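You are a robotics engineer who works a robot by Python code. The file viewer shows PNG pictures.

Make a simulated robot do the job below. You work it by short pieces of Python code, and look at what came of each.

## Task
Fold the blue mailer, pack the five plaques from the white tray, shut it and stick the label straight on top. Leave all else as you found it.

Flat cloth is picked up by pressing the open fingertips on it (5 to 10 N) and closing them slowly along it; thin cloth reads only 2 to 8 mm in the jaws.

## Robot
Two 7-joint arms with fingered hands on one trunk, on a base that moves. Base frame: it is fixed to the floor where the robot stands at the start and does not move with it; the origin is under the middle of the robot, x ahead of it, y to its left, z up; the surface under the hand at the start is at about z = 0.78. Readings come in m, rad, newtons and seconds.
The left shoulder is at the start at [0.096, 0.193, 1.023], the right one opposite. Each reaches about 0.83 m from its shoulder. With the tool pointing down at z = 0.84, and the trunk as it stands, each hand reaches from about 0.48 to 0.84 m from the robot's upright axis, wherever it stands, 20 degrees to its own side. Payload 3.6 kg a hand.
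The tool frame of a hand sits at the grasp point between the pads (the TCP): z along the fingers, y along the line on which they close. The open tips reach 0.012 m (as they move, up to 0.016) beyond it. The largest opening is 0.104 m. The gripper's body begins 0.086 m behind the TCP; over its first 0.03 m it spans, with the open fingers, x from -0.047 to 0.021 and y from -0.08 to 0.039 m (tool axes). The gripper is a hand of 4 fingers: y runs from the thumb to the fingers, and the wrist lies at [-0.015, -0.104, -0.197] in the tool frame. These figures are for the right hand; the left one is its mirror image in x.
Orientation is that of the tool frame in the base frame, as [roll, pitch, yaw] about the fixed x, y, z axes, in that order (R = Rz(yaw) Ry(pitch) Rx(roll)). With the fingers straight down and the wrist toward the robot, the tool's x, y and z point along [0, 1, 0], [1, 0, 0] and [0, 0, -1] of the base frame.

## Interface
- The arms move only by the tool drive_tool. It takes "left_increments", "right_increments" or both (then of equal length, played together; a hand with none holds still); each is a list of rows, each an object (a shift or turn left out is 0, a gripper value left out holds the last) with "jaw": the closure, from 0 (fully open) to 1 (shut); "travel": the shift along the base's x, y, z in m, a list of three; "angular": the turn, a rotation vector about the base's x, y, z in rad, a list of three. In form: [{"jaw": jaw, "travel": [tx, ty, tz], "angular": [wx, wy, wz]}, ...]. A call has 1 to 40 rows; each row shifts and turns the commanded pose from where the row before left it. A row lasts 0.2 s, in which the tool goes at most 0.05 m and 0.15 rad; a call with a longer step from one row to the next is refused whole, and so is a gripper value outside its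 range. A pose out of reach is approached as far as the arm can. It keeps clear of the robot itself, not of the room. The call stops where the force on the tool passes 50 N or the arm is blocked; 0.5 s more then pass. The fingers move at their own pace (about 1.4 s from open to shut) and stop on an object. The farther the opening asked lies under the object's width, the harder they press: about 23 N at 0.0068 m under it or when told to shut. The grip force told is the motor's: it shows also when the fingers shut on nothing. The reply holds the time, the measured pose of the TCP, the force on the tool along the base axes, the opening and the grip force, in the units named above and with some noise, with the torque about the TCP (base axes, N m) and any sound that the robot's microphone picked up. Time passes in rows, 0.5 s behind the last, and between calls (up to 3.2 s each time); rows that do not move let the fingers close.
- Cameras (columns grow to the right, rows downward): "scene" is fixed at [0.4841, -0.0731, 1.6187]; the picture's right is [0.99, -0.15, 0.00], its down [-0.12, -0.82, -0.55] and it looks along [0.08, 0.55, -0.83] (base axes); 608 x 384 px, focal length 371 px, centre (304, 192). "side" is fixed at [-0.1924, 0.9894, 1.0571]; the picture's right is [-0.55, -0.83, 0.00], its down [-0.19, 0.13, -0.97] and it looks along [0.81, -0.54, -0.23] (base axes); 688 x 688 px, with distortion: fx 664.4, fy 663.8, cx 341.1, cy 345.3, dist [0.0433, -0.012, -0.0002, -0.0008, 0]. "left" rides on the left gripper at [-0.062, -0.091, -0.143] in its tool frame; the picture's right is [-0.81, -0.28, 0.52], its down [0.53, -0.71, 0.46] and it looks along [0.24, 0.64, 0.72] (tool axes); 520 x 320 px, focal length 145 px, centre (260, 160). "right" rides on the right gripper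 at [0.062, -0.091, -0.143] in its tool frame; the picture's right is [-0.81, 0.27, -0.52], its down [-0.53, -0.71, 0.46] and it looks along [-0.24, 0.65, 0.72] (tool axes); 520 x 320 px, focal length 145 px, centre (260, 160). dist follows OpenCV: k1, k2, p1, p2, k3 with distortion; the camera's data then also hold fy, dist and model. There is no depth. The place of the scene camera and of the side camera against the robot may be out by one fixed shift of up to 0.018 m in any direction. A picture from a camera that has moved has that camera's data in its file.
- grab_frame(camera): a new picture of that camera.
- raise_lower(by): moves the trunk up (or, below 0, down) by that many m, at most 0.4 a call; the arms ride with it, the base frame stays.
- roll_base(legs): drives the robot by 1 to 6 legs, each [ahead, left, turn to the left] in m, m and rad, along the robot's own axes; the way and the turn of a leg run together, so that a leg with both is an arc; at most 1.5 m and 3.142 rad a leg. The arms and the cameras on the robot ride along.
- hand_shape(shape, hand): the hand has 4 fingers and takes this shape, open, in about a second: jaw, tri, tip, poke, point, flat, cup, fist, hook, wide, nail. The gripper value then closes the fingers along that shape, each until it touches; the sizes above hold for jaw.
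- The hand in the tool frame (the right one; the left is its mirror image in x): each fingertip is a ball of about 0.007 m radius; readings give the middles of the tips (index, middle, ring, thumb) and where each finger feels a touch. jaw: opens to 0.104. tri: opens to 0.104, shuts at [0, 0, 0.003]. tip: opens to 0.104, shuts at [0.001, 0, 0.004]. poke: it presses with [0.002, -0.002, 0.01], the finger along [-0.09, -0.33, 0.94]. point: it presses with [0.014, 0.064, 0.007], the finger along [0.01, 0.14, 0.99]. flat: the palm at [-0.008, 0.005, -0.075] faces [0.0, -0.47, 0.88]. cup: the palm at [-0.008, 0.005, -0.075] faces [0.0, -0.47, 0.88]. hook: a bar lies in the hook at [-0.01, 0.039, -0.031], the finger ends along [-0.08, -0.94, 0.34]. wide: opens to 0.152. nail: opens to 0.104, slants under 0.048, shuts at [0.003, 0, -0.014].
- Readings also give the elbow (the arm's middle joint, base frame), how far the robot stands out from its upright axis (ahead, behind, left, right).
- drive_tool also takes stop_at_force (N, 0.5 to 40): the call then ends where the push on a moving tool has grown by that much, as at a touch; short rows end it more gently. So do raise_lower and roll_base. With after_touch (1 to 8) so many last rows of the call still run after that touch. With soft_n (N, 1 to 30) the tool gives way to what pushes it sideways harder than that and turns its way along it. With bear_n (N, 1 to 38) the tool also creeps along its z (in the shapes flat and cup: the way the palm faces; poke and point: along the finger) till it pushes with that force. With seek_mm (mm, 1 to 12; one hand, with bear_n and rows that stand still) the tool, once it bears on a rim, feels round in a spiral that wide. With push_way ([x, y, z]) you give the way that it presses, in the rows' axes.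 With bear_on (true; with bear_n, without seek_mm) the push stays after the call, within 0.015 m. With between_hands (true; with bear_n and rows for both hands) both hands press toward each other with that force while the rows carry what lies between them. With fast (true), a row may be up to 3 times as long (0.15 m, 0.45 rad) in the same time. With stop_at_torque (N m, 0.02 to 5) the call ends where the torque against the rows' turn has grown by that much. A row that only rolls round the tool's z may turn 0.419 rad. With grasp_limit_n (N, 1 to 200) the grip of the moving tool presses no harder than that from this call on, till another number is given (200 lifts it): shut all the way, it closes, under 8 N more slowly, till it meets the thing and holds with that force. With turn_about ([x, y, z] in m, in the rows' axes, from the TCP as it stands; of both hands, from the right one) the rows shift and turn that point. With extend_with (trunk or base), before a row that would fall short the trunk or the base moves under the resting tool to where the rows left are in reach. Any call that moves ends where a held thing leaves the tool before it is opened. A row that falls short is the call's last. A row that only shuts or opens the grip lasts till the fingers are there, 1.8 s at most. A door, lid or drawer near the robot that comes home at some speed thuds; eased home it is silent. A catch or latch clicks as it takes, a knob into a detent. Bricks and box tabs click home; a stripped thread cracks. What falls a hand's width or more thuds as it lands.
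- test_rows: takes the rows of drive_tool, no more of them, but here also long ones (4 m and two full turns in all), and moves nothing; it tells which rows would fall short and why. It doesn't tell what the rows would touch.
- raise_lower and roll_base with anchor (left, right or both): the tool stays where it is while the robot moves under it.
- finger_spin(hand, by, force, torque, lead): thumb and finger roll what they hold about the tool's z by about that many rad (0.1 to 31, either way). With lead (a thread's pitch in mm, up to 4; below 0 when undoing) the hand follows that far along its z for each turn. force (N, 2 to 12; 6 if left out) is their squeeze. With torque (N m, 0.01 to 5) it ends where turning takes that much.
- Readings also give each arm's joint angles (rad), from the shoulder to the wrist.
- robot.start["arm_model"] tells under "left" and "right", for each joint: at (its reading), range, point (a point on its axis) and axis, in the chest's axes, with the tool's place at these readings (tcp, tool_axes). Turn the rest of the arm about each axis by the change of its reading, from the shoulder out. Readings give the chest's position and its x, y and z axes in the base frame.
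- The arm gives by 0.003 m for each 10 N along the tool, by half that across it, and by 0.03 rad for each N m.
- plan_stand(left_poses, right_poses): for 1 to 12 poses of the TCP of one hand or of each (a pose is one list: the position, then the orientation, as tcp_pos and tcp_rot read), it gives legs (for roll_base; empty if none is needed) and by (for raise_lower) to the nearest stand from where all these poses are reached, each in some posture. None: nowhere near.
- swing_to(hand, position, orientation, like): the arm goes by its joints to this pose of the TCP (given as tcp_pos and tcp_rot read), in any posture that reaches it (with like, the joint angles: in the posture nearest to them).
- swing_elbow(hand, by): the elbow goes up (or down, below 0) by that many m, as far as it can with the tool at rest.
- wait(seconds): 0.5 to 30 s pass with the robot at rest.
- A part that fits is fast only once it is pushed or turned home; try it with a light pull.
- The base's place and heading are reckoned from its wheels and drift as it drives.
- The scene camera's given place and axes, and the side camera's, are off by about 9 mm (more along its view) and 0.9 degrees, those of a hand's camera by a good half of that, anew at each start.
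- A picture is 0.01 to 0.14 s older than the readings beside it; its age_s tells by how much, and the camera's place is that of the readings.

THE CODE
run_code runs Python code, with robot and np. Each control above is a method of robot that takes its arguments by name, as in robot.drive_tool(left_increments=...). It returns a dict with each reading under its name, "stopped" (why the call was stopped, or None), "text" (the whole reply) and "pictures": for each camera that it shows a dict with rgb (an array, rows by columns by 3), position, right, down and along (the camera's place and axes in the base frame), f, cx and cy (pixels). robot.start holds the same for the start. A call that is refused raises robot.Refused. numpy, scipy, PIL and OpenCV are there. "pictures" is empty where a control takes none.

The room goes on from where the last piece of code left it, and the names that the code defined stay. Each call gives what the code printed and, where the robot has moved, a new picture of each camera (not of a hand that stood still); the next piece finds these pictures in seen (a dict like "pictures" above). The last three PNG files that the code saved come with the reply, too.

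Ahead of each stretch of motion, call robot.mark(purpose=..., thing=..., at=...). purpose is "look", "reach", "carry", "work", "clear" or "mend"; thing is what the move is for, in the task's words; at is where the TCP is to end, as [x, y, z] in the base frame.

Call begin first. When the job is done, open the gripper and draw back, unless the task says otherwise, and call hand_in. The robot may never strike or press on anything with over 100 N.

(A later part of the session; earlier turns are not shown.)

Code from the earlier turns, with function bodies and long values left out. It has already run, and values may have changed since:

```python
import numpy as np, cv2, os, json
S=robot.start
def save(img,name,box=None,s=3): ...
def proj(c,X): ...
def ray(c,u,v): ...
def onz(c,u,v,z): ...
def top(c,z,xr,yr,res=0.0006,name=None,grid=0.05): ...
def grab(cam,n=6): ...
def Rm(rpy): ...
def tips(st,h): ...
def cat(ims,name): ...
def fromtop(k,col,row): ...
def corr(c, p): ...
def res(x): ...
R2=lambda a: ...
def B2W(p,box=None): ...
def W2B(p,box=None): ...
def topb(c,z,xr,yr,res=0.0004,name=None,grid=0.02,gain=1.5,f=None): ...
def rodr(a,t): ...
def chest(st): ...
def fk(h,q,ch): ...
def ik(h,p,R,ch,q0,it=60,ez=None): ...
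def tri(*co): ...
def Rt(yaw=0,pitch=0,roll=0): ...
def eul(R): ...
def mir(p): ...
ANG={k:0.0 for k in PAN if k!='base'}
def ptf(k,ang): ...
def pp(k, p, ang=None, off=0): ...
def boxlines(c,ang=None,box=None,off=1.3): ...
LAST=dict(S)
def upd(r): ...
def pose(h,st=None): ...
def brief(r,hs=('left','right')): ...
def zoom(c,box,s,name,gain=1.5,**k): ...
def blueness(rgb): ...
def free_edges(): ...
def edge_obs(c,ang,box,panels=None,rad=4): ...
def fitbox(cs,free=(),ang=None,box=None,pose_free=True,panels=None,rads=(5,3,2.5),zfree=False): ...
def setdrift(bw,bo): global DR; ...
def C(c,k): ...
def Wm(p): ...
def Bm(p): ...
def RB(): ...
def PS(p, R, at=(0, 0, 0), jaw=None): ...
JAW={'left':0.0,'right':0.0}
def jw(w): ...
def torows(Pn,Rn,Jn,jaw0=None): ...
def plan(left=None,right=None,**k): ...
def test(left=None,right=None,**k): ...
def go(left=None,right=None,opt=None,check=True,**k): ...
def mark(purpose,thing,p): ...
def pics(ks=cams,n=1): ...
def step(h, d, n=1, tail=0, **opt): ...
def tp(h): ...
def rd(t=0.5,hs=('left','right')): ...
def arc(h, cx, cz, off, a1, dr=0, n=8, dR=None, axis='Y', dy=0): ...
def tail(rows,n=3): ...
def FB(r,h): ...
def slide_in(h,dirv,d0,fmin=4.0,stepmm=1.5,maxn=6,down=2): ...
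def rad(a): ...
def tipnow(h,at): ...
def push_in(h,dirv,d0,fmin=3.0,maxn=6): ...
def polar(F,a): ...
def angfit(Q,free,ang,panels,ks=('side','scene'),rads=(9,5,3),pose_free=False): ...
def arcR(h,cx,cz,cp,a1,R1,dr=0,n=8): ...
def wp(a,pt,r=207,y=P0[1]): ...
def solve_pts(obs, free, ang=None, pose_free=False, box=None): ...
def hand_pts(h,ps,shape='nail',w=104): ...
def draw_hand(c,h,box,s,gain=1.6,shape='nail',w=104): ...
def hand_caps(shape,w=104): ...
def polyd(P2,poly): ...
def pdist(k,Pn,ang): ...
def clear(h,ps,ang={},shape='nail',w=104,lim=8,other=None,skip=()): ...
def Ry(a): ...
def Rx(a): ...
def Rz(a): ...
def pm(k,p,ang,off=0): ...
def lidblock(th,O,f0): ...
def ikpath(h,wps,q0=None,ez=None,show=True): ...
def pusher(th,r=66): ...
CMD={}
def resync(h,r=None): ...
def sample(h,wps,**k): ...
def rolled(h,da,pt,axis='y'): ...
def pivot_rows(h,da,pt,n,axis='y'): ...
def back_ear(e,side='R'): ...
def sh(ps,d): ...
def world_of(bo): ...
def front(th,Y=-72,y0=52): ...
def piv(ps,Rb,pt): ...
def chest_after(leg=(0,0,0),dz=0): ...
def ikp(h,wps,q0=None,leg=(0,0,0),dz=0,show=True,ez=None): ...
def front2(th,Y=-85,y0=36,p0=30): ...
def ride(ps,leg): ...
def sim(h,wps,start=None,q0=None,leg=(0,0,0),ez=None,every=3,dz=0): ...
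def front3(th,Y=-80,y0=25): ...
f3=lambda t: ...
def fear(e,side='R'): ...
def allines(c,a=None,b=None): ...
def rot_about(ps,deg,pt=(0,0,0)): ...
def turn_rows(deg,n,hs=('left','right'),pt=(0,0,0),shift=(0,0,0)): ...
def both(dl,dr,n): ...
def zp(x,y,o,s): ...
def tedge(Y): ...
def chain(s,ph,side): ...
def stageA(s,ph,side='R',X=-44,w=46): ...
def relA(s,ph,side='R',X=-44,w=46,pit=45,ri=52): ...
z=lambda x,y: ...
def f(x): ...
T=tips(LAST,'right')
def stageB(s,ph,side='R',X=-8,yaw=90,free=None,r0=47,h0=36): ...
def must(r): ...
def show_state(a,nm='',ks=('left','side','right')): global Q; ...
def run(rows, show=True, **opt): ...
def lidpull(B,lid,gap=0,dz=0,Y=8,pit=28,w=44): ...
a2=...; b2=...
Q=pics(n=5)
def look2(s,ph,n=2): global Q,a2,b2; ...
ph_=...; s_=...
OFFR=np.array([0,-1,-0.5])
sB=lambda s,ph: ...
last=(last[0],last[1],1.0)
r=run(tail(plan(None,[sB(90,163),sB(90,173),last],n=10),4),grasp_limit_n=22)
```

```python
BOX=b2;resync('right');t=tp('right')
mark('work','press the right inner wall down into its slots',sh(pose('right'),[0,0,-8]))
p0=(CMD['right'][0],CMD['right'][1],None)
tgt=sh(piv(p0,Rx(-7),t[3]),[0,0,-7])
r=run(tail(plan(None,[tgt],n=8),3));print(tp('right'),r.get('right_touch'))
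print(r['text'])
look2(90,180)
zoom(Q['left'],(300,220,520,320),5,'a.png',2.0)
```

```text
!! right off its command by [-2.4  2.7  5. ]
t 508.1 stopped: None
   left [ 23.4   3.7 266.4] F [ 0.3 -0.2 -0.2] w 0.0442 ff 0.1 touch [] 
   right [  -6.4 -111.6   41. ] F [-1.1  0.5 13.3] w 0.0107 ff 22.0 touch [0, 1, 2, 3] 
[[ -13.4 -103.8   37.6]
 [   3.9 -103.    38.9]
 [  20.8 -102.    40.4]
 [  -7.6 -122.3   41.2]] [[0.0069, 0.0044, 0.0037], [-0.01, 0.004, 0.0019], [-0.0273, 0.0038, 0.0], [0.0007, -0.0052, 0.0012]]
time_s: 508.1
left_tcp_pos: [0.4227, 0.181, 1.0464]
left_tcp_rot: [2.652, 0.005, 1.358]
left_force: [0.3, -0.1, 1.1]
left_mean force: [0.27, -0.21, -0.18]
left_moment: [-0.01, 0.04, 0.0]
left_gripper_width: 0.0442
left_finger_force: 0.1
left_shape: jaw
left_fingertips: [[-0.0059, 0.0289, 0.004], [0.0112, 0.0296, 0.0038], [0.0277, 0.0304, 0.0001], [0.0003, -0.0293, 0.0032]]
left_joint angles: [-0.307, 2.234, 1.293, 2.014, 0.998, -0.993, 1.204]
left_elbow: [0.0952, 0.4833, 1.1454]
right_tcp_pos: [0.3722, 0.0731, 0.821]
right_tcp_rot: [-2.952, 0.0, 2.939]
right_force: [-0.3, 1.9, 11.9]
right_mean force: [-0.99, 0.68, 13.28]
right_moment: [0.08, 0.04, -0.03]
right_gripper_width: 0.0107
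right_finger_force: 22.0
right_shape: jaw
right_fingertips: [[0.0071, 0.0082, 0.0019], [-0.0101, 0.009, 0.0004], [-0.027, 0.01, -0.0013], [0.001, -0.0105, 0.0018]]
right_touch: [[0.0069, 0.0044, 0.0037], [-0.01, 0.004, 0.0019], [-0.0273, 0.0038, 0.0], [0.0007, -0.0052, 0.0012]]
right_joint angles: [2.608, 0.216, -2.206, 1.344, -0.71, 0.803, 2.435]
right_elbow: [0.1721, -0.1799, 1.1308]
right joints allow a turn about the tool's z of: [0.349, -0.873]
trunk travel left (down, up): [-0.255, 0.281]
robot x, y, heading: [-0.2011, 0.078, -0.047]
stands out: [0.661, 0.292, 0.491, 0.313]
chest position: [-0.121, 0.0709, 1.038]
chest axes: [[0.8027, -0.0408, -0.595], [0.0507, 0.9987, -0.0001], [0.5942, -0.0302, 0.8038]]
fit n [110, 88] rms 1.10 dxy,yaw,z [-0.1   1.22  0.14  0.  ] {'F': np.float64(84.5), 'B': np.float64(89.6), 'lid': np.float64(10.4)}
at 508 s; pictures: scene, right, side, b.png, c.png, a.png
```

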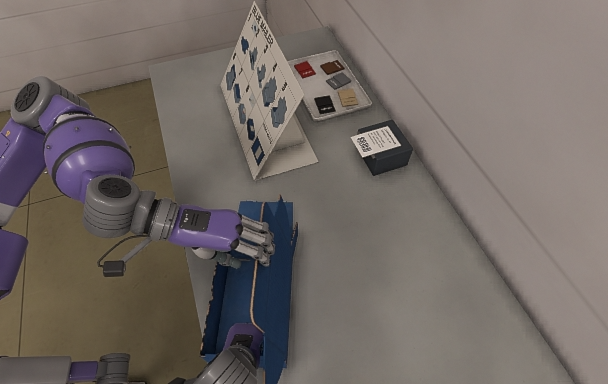

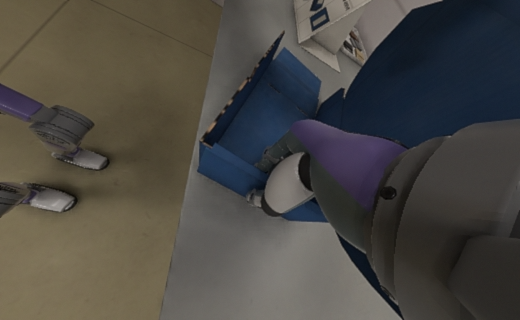

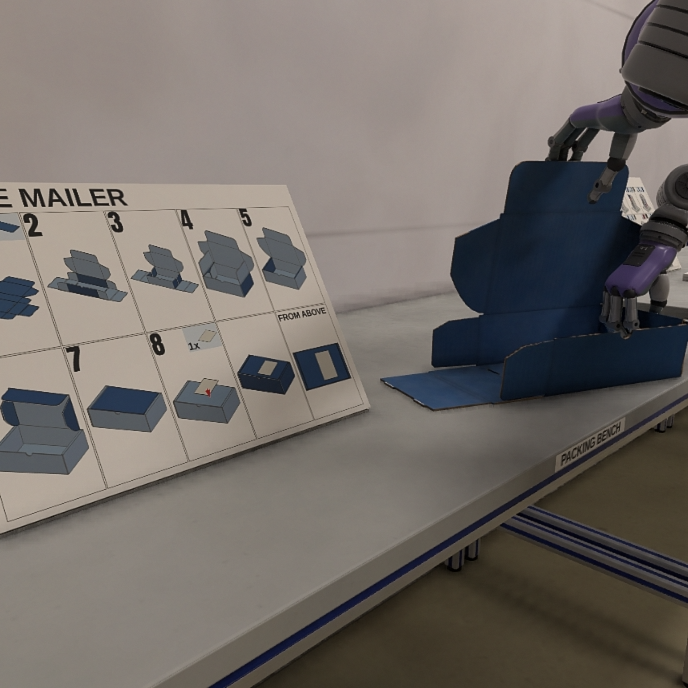

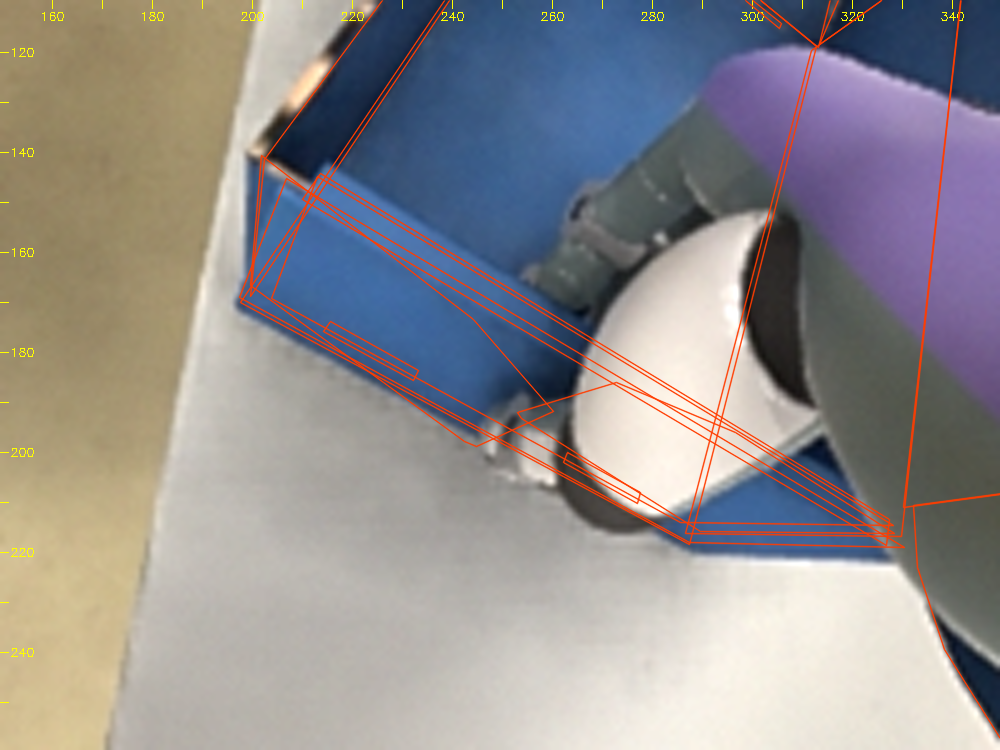

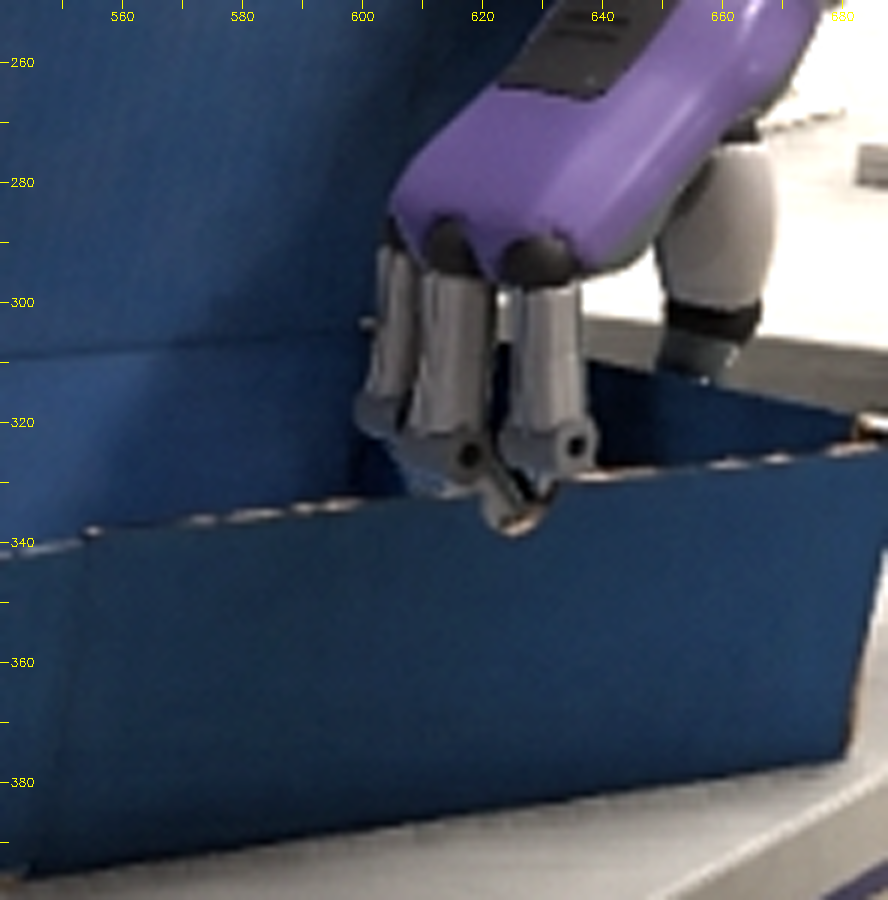

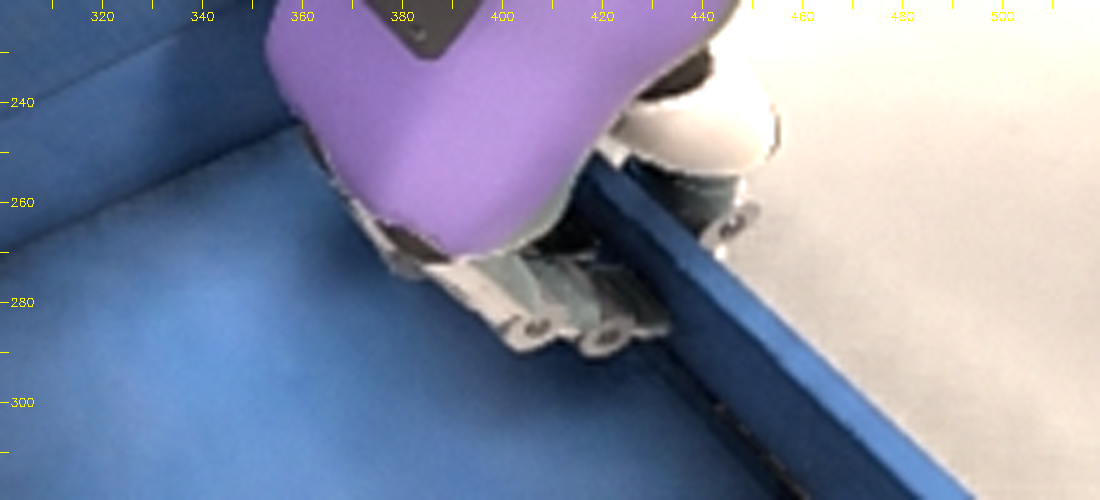

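```python
BOX=b2;resync('left');ANG.update(F=84.5,B=89.5,**chain(90,180,'R'))
lp=(CMD['left'][0],CMD['left'][1],None)
TC=(0,-8,3);Rc=Rt(-8,32)
HV=PS([-58,-113.5,102],Rc,TC,jaw=1.0)
W=[sh(lp,[45,0,8]),sh(lp,[85,0,20]),sh(lp,[80,0,52]),PS([0,-10,290],Rt(0,30),TC,jaw=jw(20)),PS([-95,-70,170],Rc,TC,jaw=1.0),PS([-72,-110,118],Rc,TC),HV]
othR=hand_pts('right',pose('right'),'jaw',10)
Pn,Rn,Jn=sample('left',W)
for i in range(len(Pn)):
    c=clear('left',(Pn[i],Rn[i].as_matrix()),{'lid':-2},'jaw',104*(1-Jn[i]),lim=10,other=othR)
    if c:print(i,Bm(Pn[i]).round(),c)
print(clear('left',sh(HV,[0,0,-18]),{'lid':-2},'jaw',0,lim=10,other=othR))
assert test(W,None)
mark('reach','top of the right double wall',HV)
r=must(run(plan(W,None)));print(tp('left'))
Q=pics(n=2)
a2,b2=fitbox([Q['side'],Q['scene']],free=['F','B','lid'],ang={'lid':-2},panels=['sL','iL','tL','F','eFL','lid','wL','wR','eBL','tuck'],rads=(9,6,4,3))
T=tips(LAST,'left')
zoom(Q['left'],(180,110,380,300),5,'a.png',1.8,lines=allines(Q['left'],a2,b2),pts=proj(Q['left'],T))
zoom(Q['right'],(150,60,350,260),5,'b.png',2.0,lines=allines(Q['right'],a2,b2),pts=proj(Q['right'],T))
```

```text
1 [ 43.   2. 269.] ['f-tuck 5']
2 [ 66.   2. 274.] ['f-tuck -6']
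3 [ 96.   2. 280.] ['th-tuck 3']
4 [108.   2. 294.] ['th-tuck -8']
5 [102.   2. 318.] ['th-tuck -1']
15 [ -76. -100.  141.] ['f-other palm 34']
16 [ -66. -111.  124.] ['f-other palm 22']
17 [ -53. -114.  109.] ['f-other palm 11']
['th-eFR 2', 'f-eFR 6', 'th-sR -1', 'f-sR 4', 'th-tR -3', 'f-tR 4', 'th-iR -3', 'f-iR 6', 'f-other palm 12']
17 rows: ['left hand would fall short: row 12, 13 (row 12: joint 4 at its end (1 is at the shoulder); short by 0.005 m and 0.0 rad; another posture of the arm reaches the last pose; with extend_with the robot looks for a place from which the rows are in reach)']
Traceback (most recent call last):
  File "code112", line 12, in <module>
    assert test(W,None)
           ~~~~^^^^^^^^
AssertionError
at 508 s; pictures: scene, side
```

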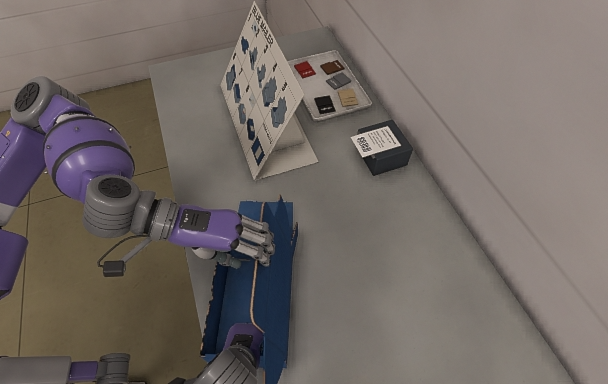

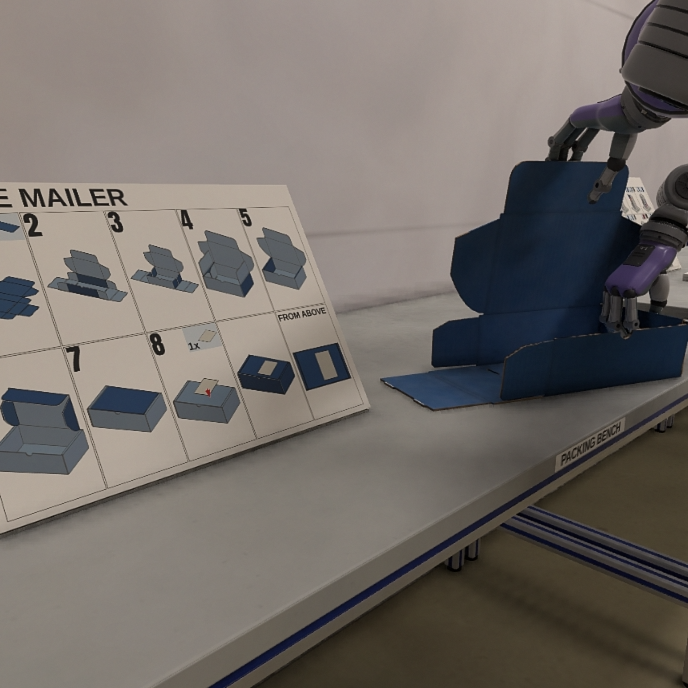

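```python
Rc=Rt(-6,40);HV=PS([-60,-113.5,100],Rc,TC,jaw=1.0)
W=[sh(lp,[32,0,5]),sh(lp,[56,0,12]),sh(lp,[52,0,48]),PS([15,-25,290],Rt(0,26),TC,jaw=jw(20)),PS([-62,-85,190],Rt(-3,28),TC,jaw=1.0),PS([-76,-112,125],Rt(-6,38),TC),HV]
Pn,Rn,Jn=sample('left',W)
for i in range(len(Pn)):
    c=clear('left',(Pn[i],Rn[i].as_matrix()),{'lid':-2},'jaw',104*(1-Jn[i]),lim=10,other=othR)
    if c:print(i,Bm(Pn[i]).round(),c)
print(clear('left',sh(HV,[0,0,-16]),{'lid':-2},'jaw',0,lim=10,other=othR))
assert test(W,None)
mark('reach','top of the right double wall',HV)
r=must(run(plan(W,None)));print(tp('left'))
Q=pics(n=2)
a2,b2=fitbox([Q['side'],Q['scene']],free=['F','B','lid'],ang={'lid':-2},panels=['sL','iL','tL','F','eFL','lid','wL','wR','eBL','tuck'],rads=(9,6,4,3))
T=tips(LAST,'left')
zoom(Q['left'],(180,110,380,300),5,'a.png',1.8,lines=allines(Q['left'],a2,b2),pts=proj(Q['left'],T))
zoom(Q['right'],(150,60,350,260),5,'b.png',2.0,lines=allines(Q['right'],a2,b2),pts=proj(Q['right'],T))
```

```text
1 [ 44.   2. 269.] ['f-tuck 4']
2 [ 71.   2. 274.] ['f-tuck -1']
9 [-44. -72. 223.] ['f-other wrist 40']
10 [-56. -85. 197.] ['f-other flange 35']
11 [-65. -98. 171.] ['f-other flange 30']
12 [ -71. -108.  146.] ['f-other palm 31']
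13 [ -69. -114.  125.] ['f-other palm 27']
14 [ -56. -114.  107.] ['f-other palm 15']
['th-eFR 2', 'f-eFR 8', 'th-sR -1', 'f-sR 6', 'th-tR -3', 'f-tR 6', 'th-iR -3', 'f-iR 7', 'f-other palm 20']
14 rows: ['left hand would fall short: row 12 (row 12: joint 4 at its end (1 is at the shoulder); short by 0.005 m and 0.017 rad; another posture of the arm reaches the last pose; with extend_with the robot looks for a place from which the rows are in reach)']
Traceback (most recent call last):
  File "code113", line 8, in <module>
    assert test(W,None)
           ~~~~^^^^^^^^
AssertionError
at 508 s; pictures: scene, side
```

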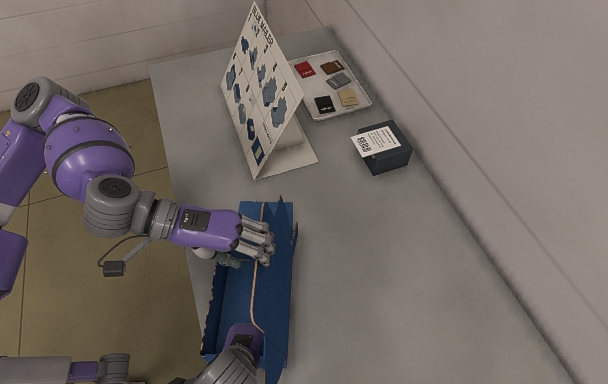

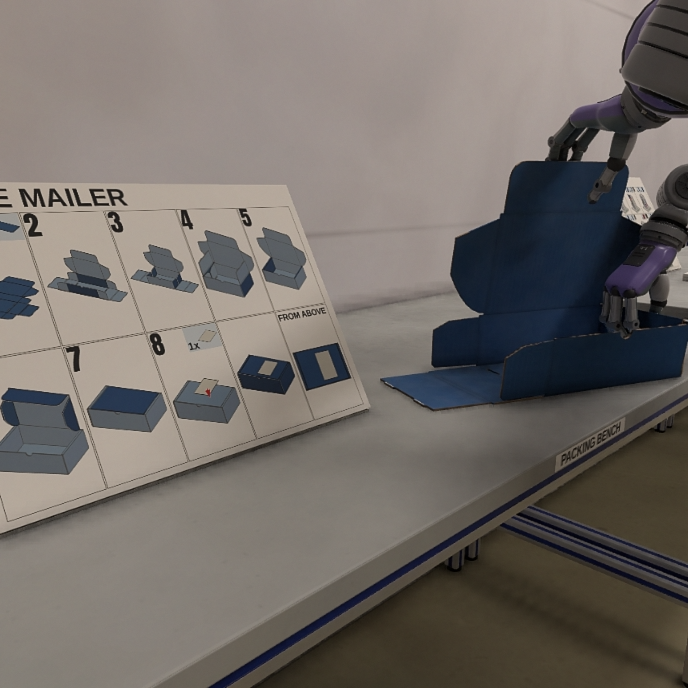

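```python
Rc=Rt(-28,36);HV=PS([-60,-113.5,100],Rc,TC,jaw=1.0)
W=[sh(lp,[32,0,5]),sh(lp,[56,0,12]),sh(lp,[52,0,48]),PS([15,-20,290],Rt(-10,26),TC,jaw=jw(20)),PS([-58,-70,190],Rt(-22,28),TC,jaw=1.0),PS([-72,-106,125],Rt(-28,34),TC),HV]
Pn,Rn,Jn=sample('left',W)
for i in range(len(Pn)):
    c=clear('left',(Pn[i],Rn[i].as_matrix()),{'lid':-2},'jaw',104*(1-Jn[i]),lim=10,other=othR)
    if c:print(i,Bm(Pn[i]).round(),c)
c=clear('left',sh(HV,[0,0,-16]),{'lid':-2},'jaw',0,lim=10,other=othR);print(c)
assert test(W+[sh(HV,[0,0,-25])],None)
assert all(int(x.split()[-1])>7 for x in c if 'other' in x)
mark('reach','top of the right double wall',HV)
r=must(run(plan(W,None)));print(tp('left'))
Q=pics(n=2)
a2,b2=fitbox([Q['side'],Q['scene']],free=['F','B','lid'],ang={'lid':-2},panels=['sL','iL','tL','F','eFL','lid','wL','wR','eBL','tuck'],rads=(9,6,4,3))
T=tips(LAST,'left')
zoom(Q['left'],(180,110,380,300),5,'a.png',1.8,lines=allines(Q['left'],a2,b2),pts=proj(Q['left'],T))
zoom(Q['right'],(150,60,350,260),5,'b.png',2.0,lines=allines(Q['right'],a2,b2),pts=proj(Q['right'],T))
```

```text
1 [ 44.   2. 269.] ['f-tuck 4']
2 [ 70.   2. 274.] ['f-tuck -2']
10 [-54. -74. 194.] ['f-other flange 40']
11 [-62. -88. 169.] ['f-other palm 29']
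12 [ -67. -102.  146.] ['f-other palm 20']
13 [ -66. -111.  125.] ['f-other palm 14']
14 [ -56. -116.  107.] ['f-other palm 9']
['th-eFR 2', 'f-eFR 7', 'th-sR -1', 'f-sR 6', 'th-tR -3', 'f-tR 5', 'th-iR -3', 'f-iR 5', 'f-other palm 9']
15 rows: ['every row is in reach']
t 511.4 stopped: None
   left [ -57.3 -115.2  107.1] F [-0.6 -0.   0.3] w 0.0001 ff 13.8 touch [2] 
   right [  -6.9 -112.7   41. ] F [-1.1  1.1 12.6] w 0.0091 ff 21.8 touch [0, 1, 2, 3] 
[[ -55.1 -123.2  106.5]
 [ -48.4 -107.3  106.1]
 [ -35.4  -96.1  114.8]
 [ -57.1 -112.9  103.3]]
fit n [57, 135] rms 1.32 dxy,yaw,z [ 4.52 -0.35  0.95  0.  ] {'F': np.float64(82.0), 'B': np.float64(96.1), 'lid': np.float64(-11.5)}
at 514 s; pictures: scene, left, side, a.png, b.png
```

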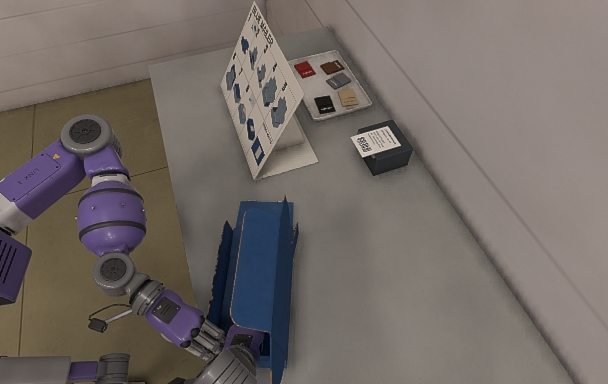

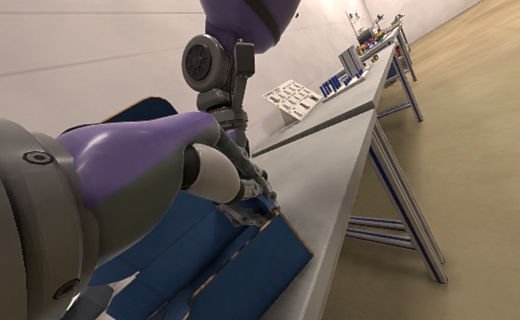

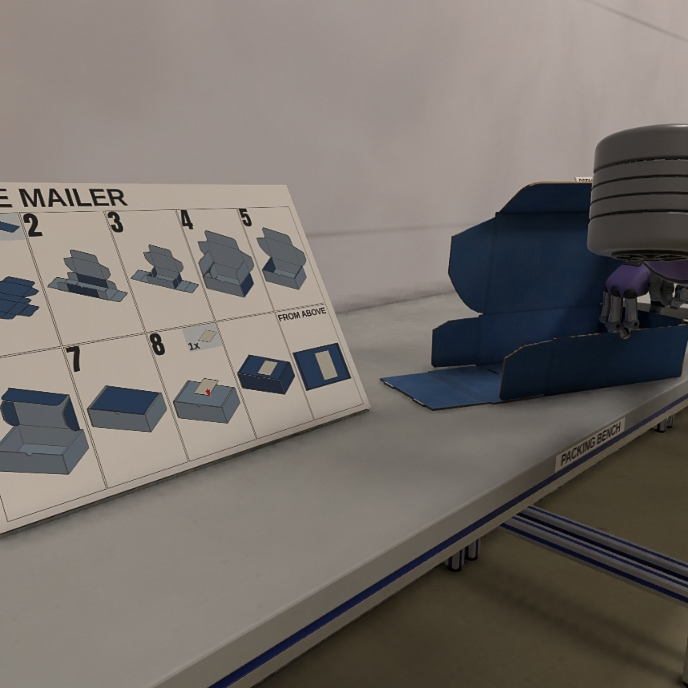

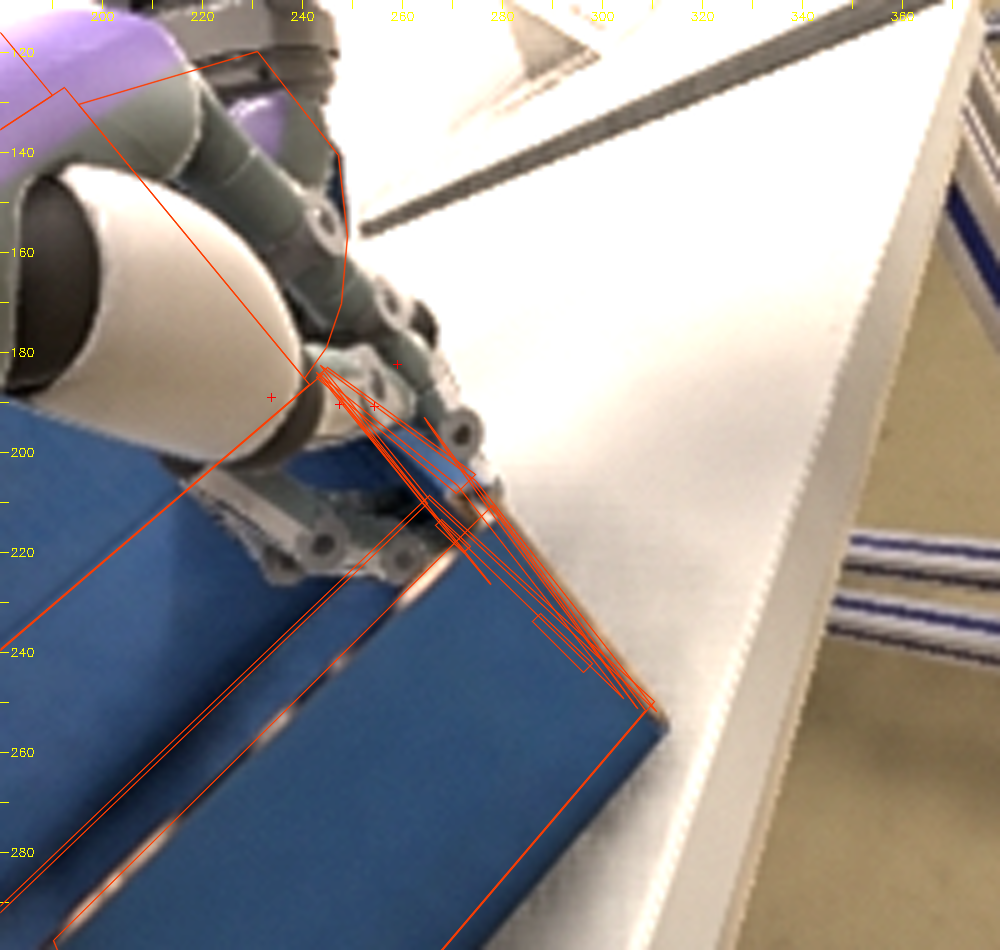

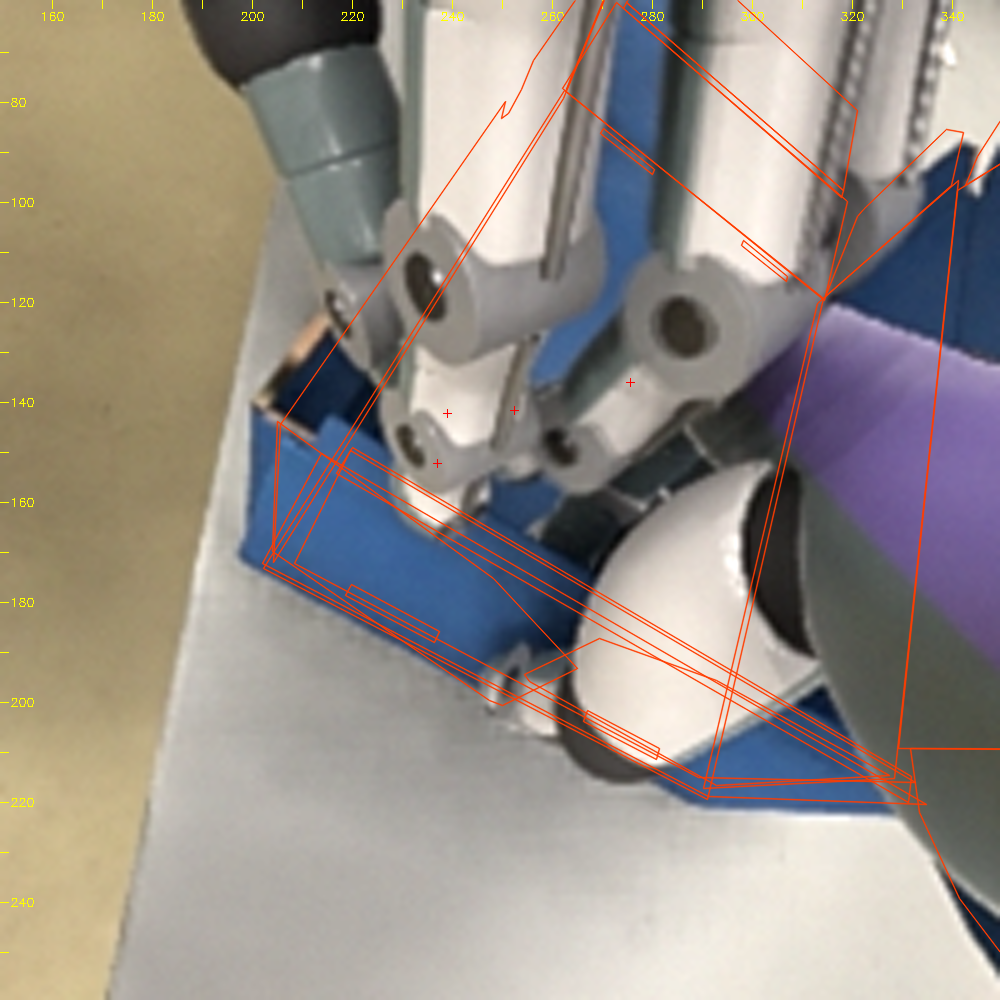

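```python
Sd=Q['side'];Sc=Q['scene']
zoom(Sd,(420,160,620,330),5,'a.png',1.6,lines=allines(Sd,{'lid':10,'tuck':45}))
zoom(Sc,(190,180,330,384),4.5,'b.png',1.6,lines=allines(Sc,{'lid':10,'tuck':45}))
a2,b2=fitbox([Q['side'],Q['scene']],free=['lid','tuck'],ang={'lid':10,'tuck':45},panels=['sL','iL','tL','F','eFL','lid','wL','wR','eBL','tuck'],rads=(12,8,5,3),pose_free=False)
print(LAST['left_touch'],LAST['left_fingertips'])
```

```text
fit n [92, 98] rms 1.04 dxy,yaw,z [ 0.  0. -0.  0.] {'lid': np.float64(5.5), 'tuck': np.float64(51.0)}
[None, None, [0.034, 0.0321, -0.0081], None] [[-0.006, 0.0043, 0.0038], [0.0111, 0.0027, 0.0032], [0.0272, 0.0128, -0.0002], [0.0021, -0.003, 0.0025]]
at 514 s; pictures: a.png, b.png
```

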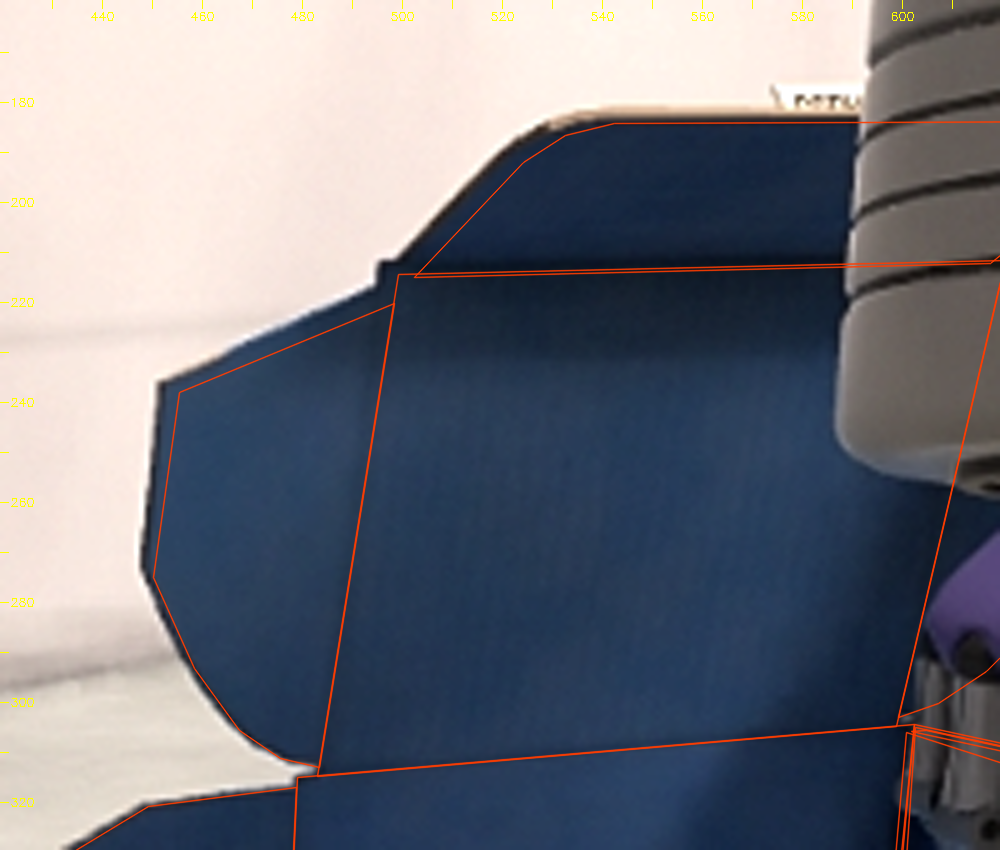

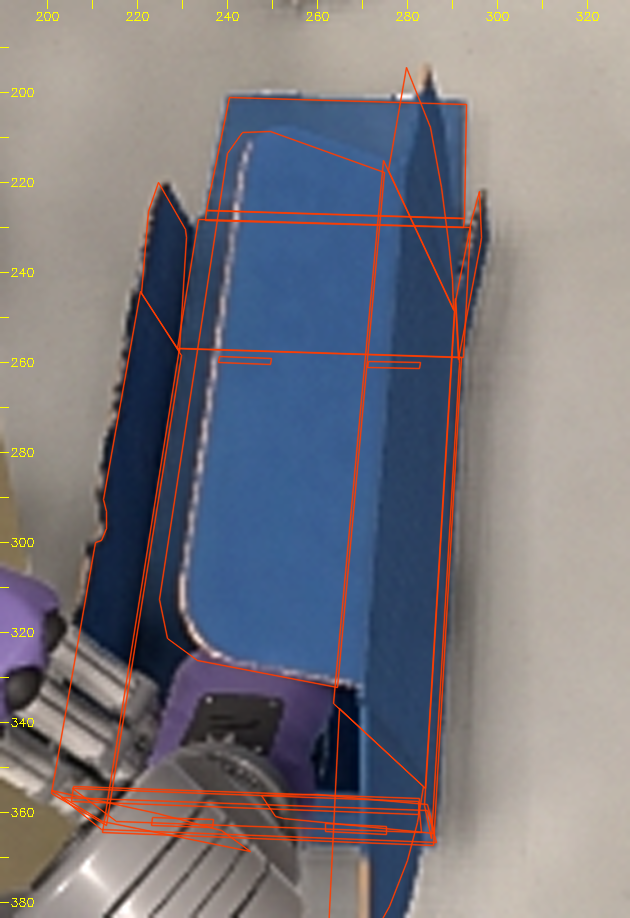

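```python
ANG.update(lid=5.5,tuck=51)
def sounds(r): print('sound:',[l for l in r['text'].split('\n') if l.split(':')[0] not in S and 'joints allow' not in l and 'mean force' not in l and '_touch' not in l])
mark('work','press the top of the right double wall down',sh(HV,[-5,0,-22]))
r=step('left',[-7,0,-9],2,show=False)
r=step('left',[0,0,-22],14,tail=3,stop_at_force=26);sounds(r);print(tp('left'),LAST.get('left_touch'),tp('right'))
Q=pics(n=2)
zoom(Q['left'],(200,150,340,270),7,'a.png',1.8)
zoom(Q['right'],(170,90,330,230),6,'b.png',2.0)
```

```text
!! left off its command by [-1.   0.4 13.8]
t 519.5 stopped: None
   left [ -63.8 -115.4   90. ] F [-1.2  1.3 21. ] w 0.0001 ff 5.5 touch [1, 3] 
   right [  -5.9 -113.7   41.8] F [ 1.1  1.6 10.4] w 0.0087 ff 22.5 touch [0, 1, 2, 3] 
sound: []
[[ -59.3 -124.4   89.5]
 [ -51.8 -108.9   91.2]
 [ -50.2  -92.1   91.2]
 [ -61.7 -115.6   90.2]] [None, [0.0095, 0.0059, 0.0094], None, [0.0026, 0.0028, 0.0046]] [[ -12.8 -105.    37.6]
 [   5.7 -105.4   37.7]
 [  21.3 -104.1   41.1]
 [  -6.  -124.1   41.4]]
at 520 s; pictures: scene, left, side, a.png, b.png
```

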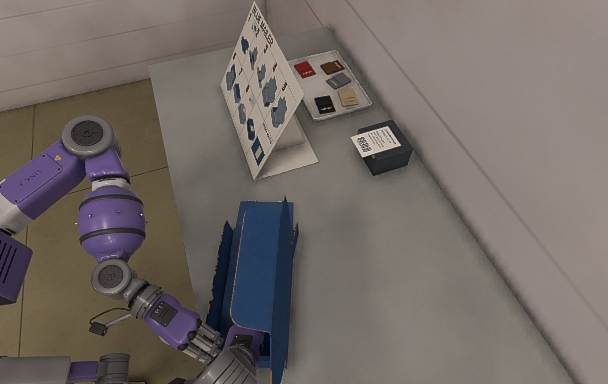

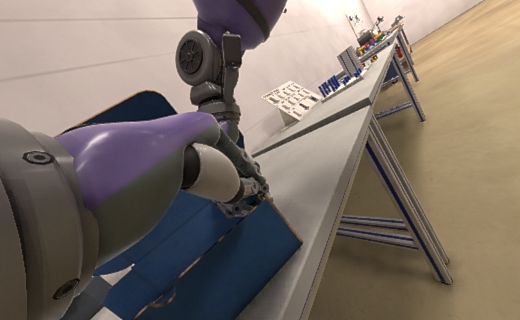

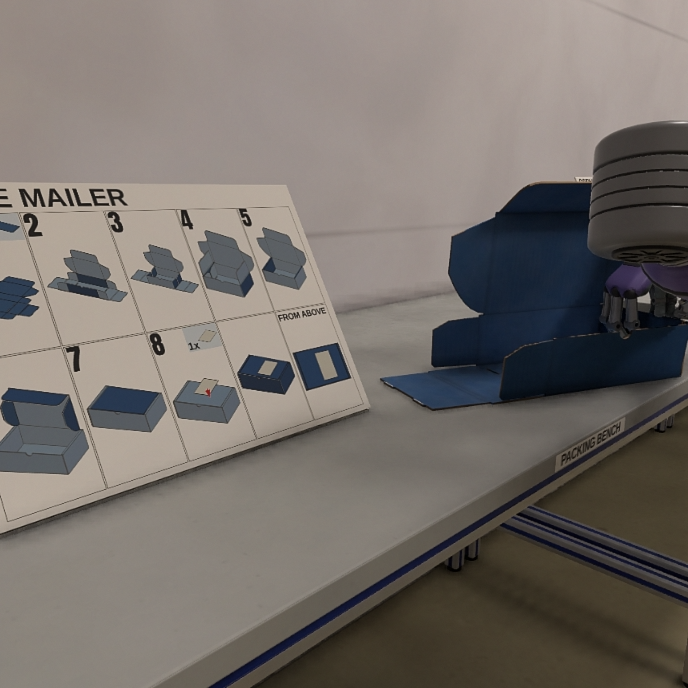

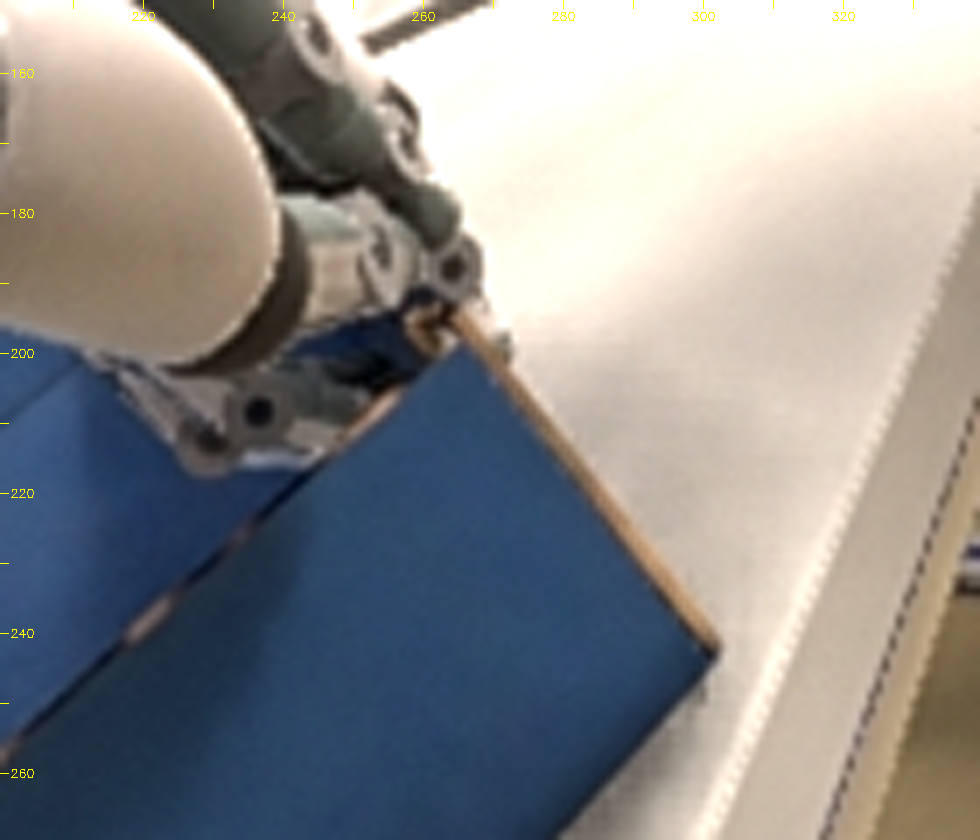

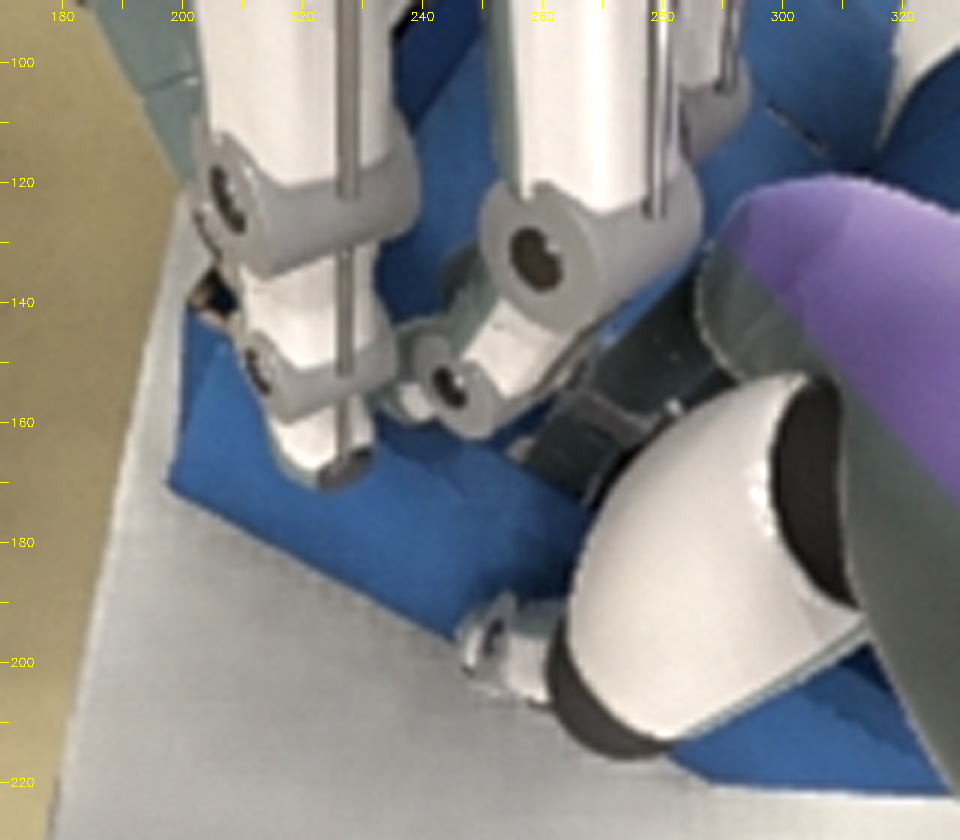

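```python
mark('work','press the right inner wall out against the ears, low down',stageB(90,180)[0])
r=step('left',[-4,0,30],4,show=False)
resync('right');t=tp('right');print(t)
G=PS([-5,-115.5,40],Rt(90,-5),jaw=jw(17));G2=PS([-5,-116,20],Rt(90,-3),jaw=jw(16));G3=PS([-5,-116.5,20],Rt(90,-3),jaw=1.0)
print(clear('right',G3,{},'jaw',8,lim=5))
r=run(tail(plan(None,[G],n=4),1),grasp_limit_n=200);sounds(r)
r=run(plan(None,[G2],n=6));sounds(r)
r=run(tail(plan(None,[G3],n=2),5));sounds(r);print(tp('right'),r.get('right_touch'))
Q=pics(n=2)
zoom(Q['left'],(200,150,340,270),7,'a.png',1.8)
zoom(Q['right'],(170,90,330,230),6,'b.png',2.0)
```

```text
[[ -12.7 -104.9   37.7]
 [   4.4 -105.6   39.1]
 [  21.5 -104.    41.2]
 [  -6.9 -123.7   41.3]]
['th-eFR -8', 'f-eBR -1', 'th-sR -1', 'f-iR -0']
t 523.7 stopped: None
   left [ -65.2 -114.5  106.4] F [ 0.1 -0.6  0.2] w 0.0001 ff 14.4 touch [] 
   right [  -4.4 -116.1   37.2] F [0.1 0.2 1.2] w 0.0195 ff 0.8 touch [0, 2, 3] 
sound: []
t 525.6 stopped: None
   left [ -65.2 -114.6  106.3] F [ 0.4 -0.2 -0.5] w 0.0001 ff 13.8 touch [] 
   right [  -5.9 -116.3   17.1] F [-0.7  0.8  0.6] w 0.0164 ff 0.1 touch [0, 3] 
sound: []
t 527.8 stopped: None
   left [ -65.3 -114.6  106.3] F [ 0.2 -0.2 -0.1] w 0.0001 ff 14.3 touch [] 
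   right [  -5.4 -116.3   17.1] F [-0.5  0.   0.5] w 0.0084 ff 23.0 touch [0, 1, 2, 3] 
sound: []
[[ -10.5 -106.6   13. ]
 [   5.5 -106.6   14. ]
 [  21.9 -106.9   16.3]
 [  -5.4 -125.4   15.2]] [[0.0046, 0.0064, 0.004], [-0.0114, 0.0057, 0.0032], [-0.0272, 0.0053, 0.0], [-0.0009, -0.0044, 0.0009]]
at 530 s; pictures: scene, right, left, side, a.png, b.png
```

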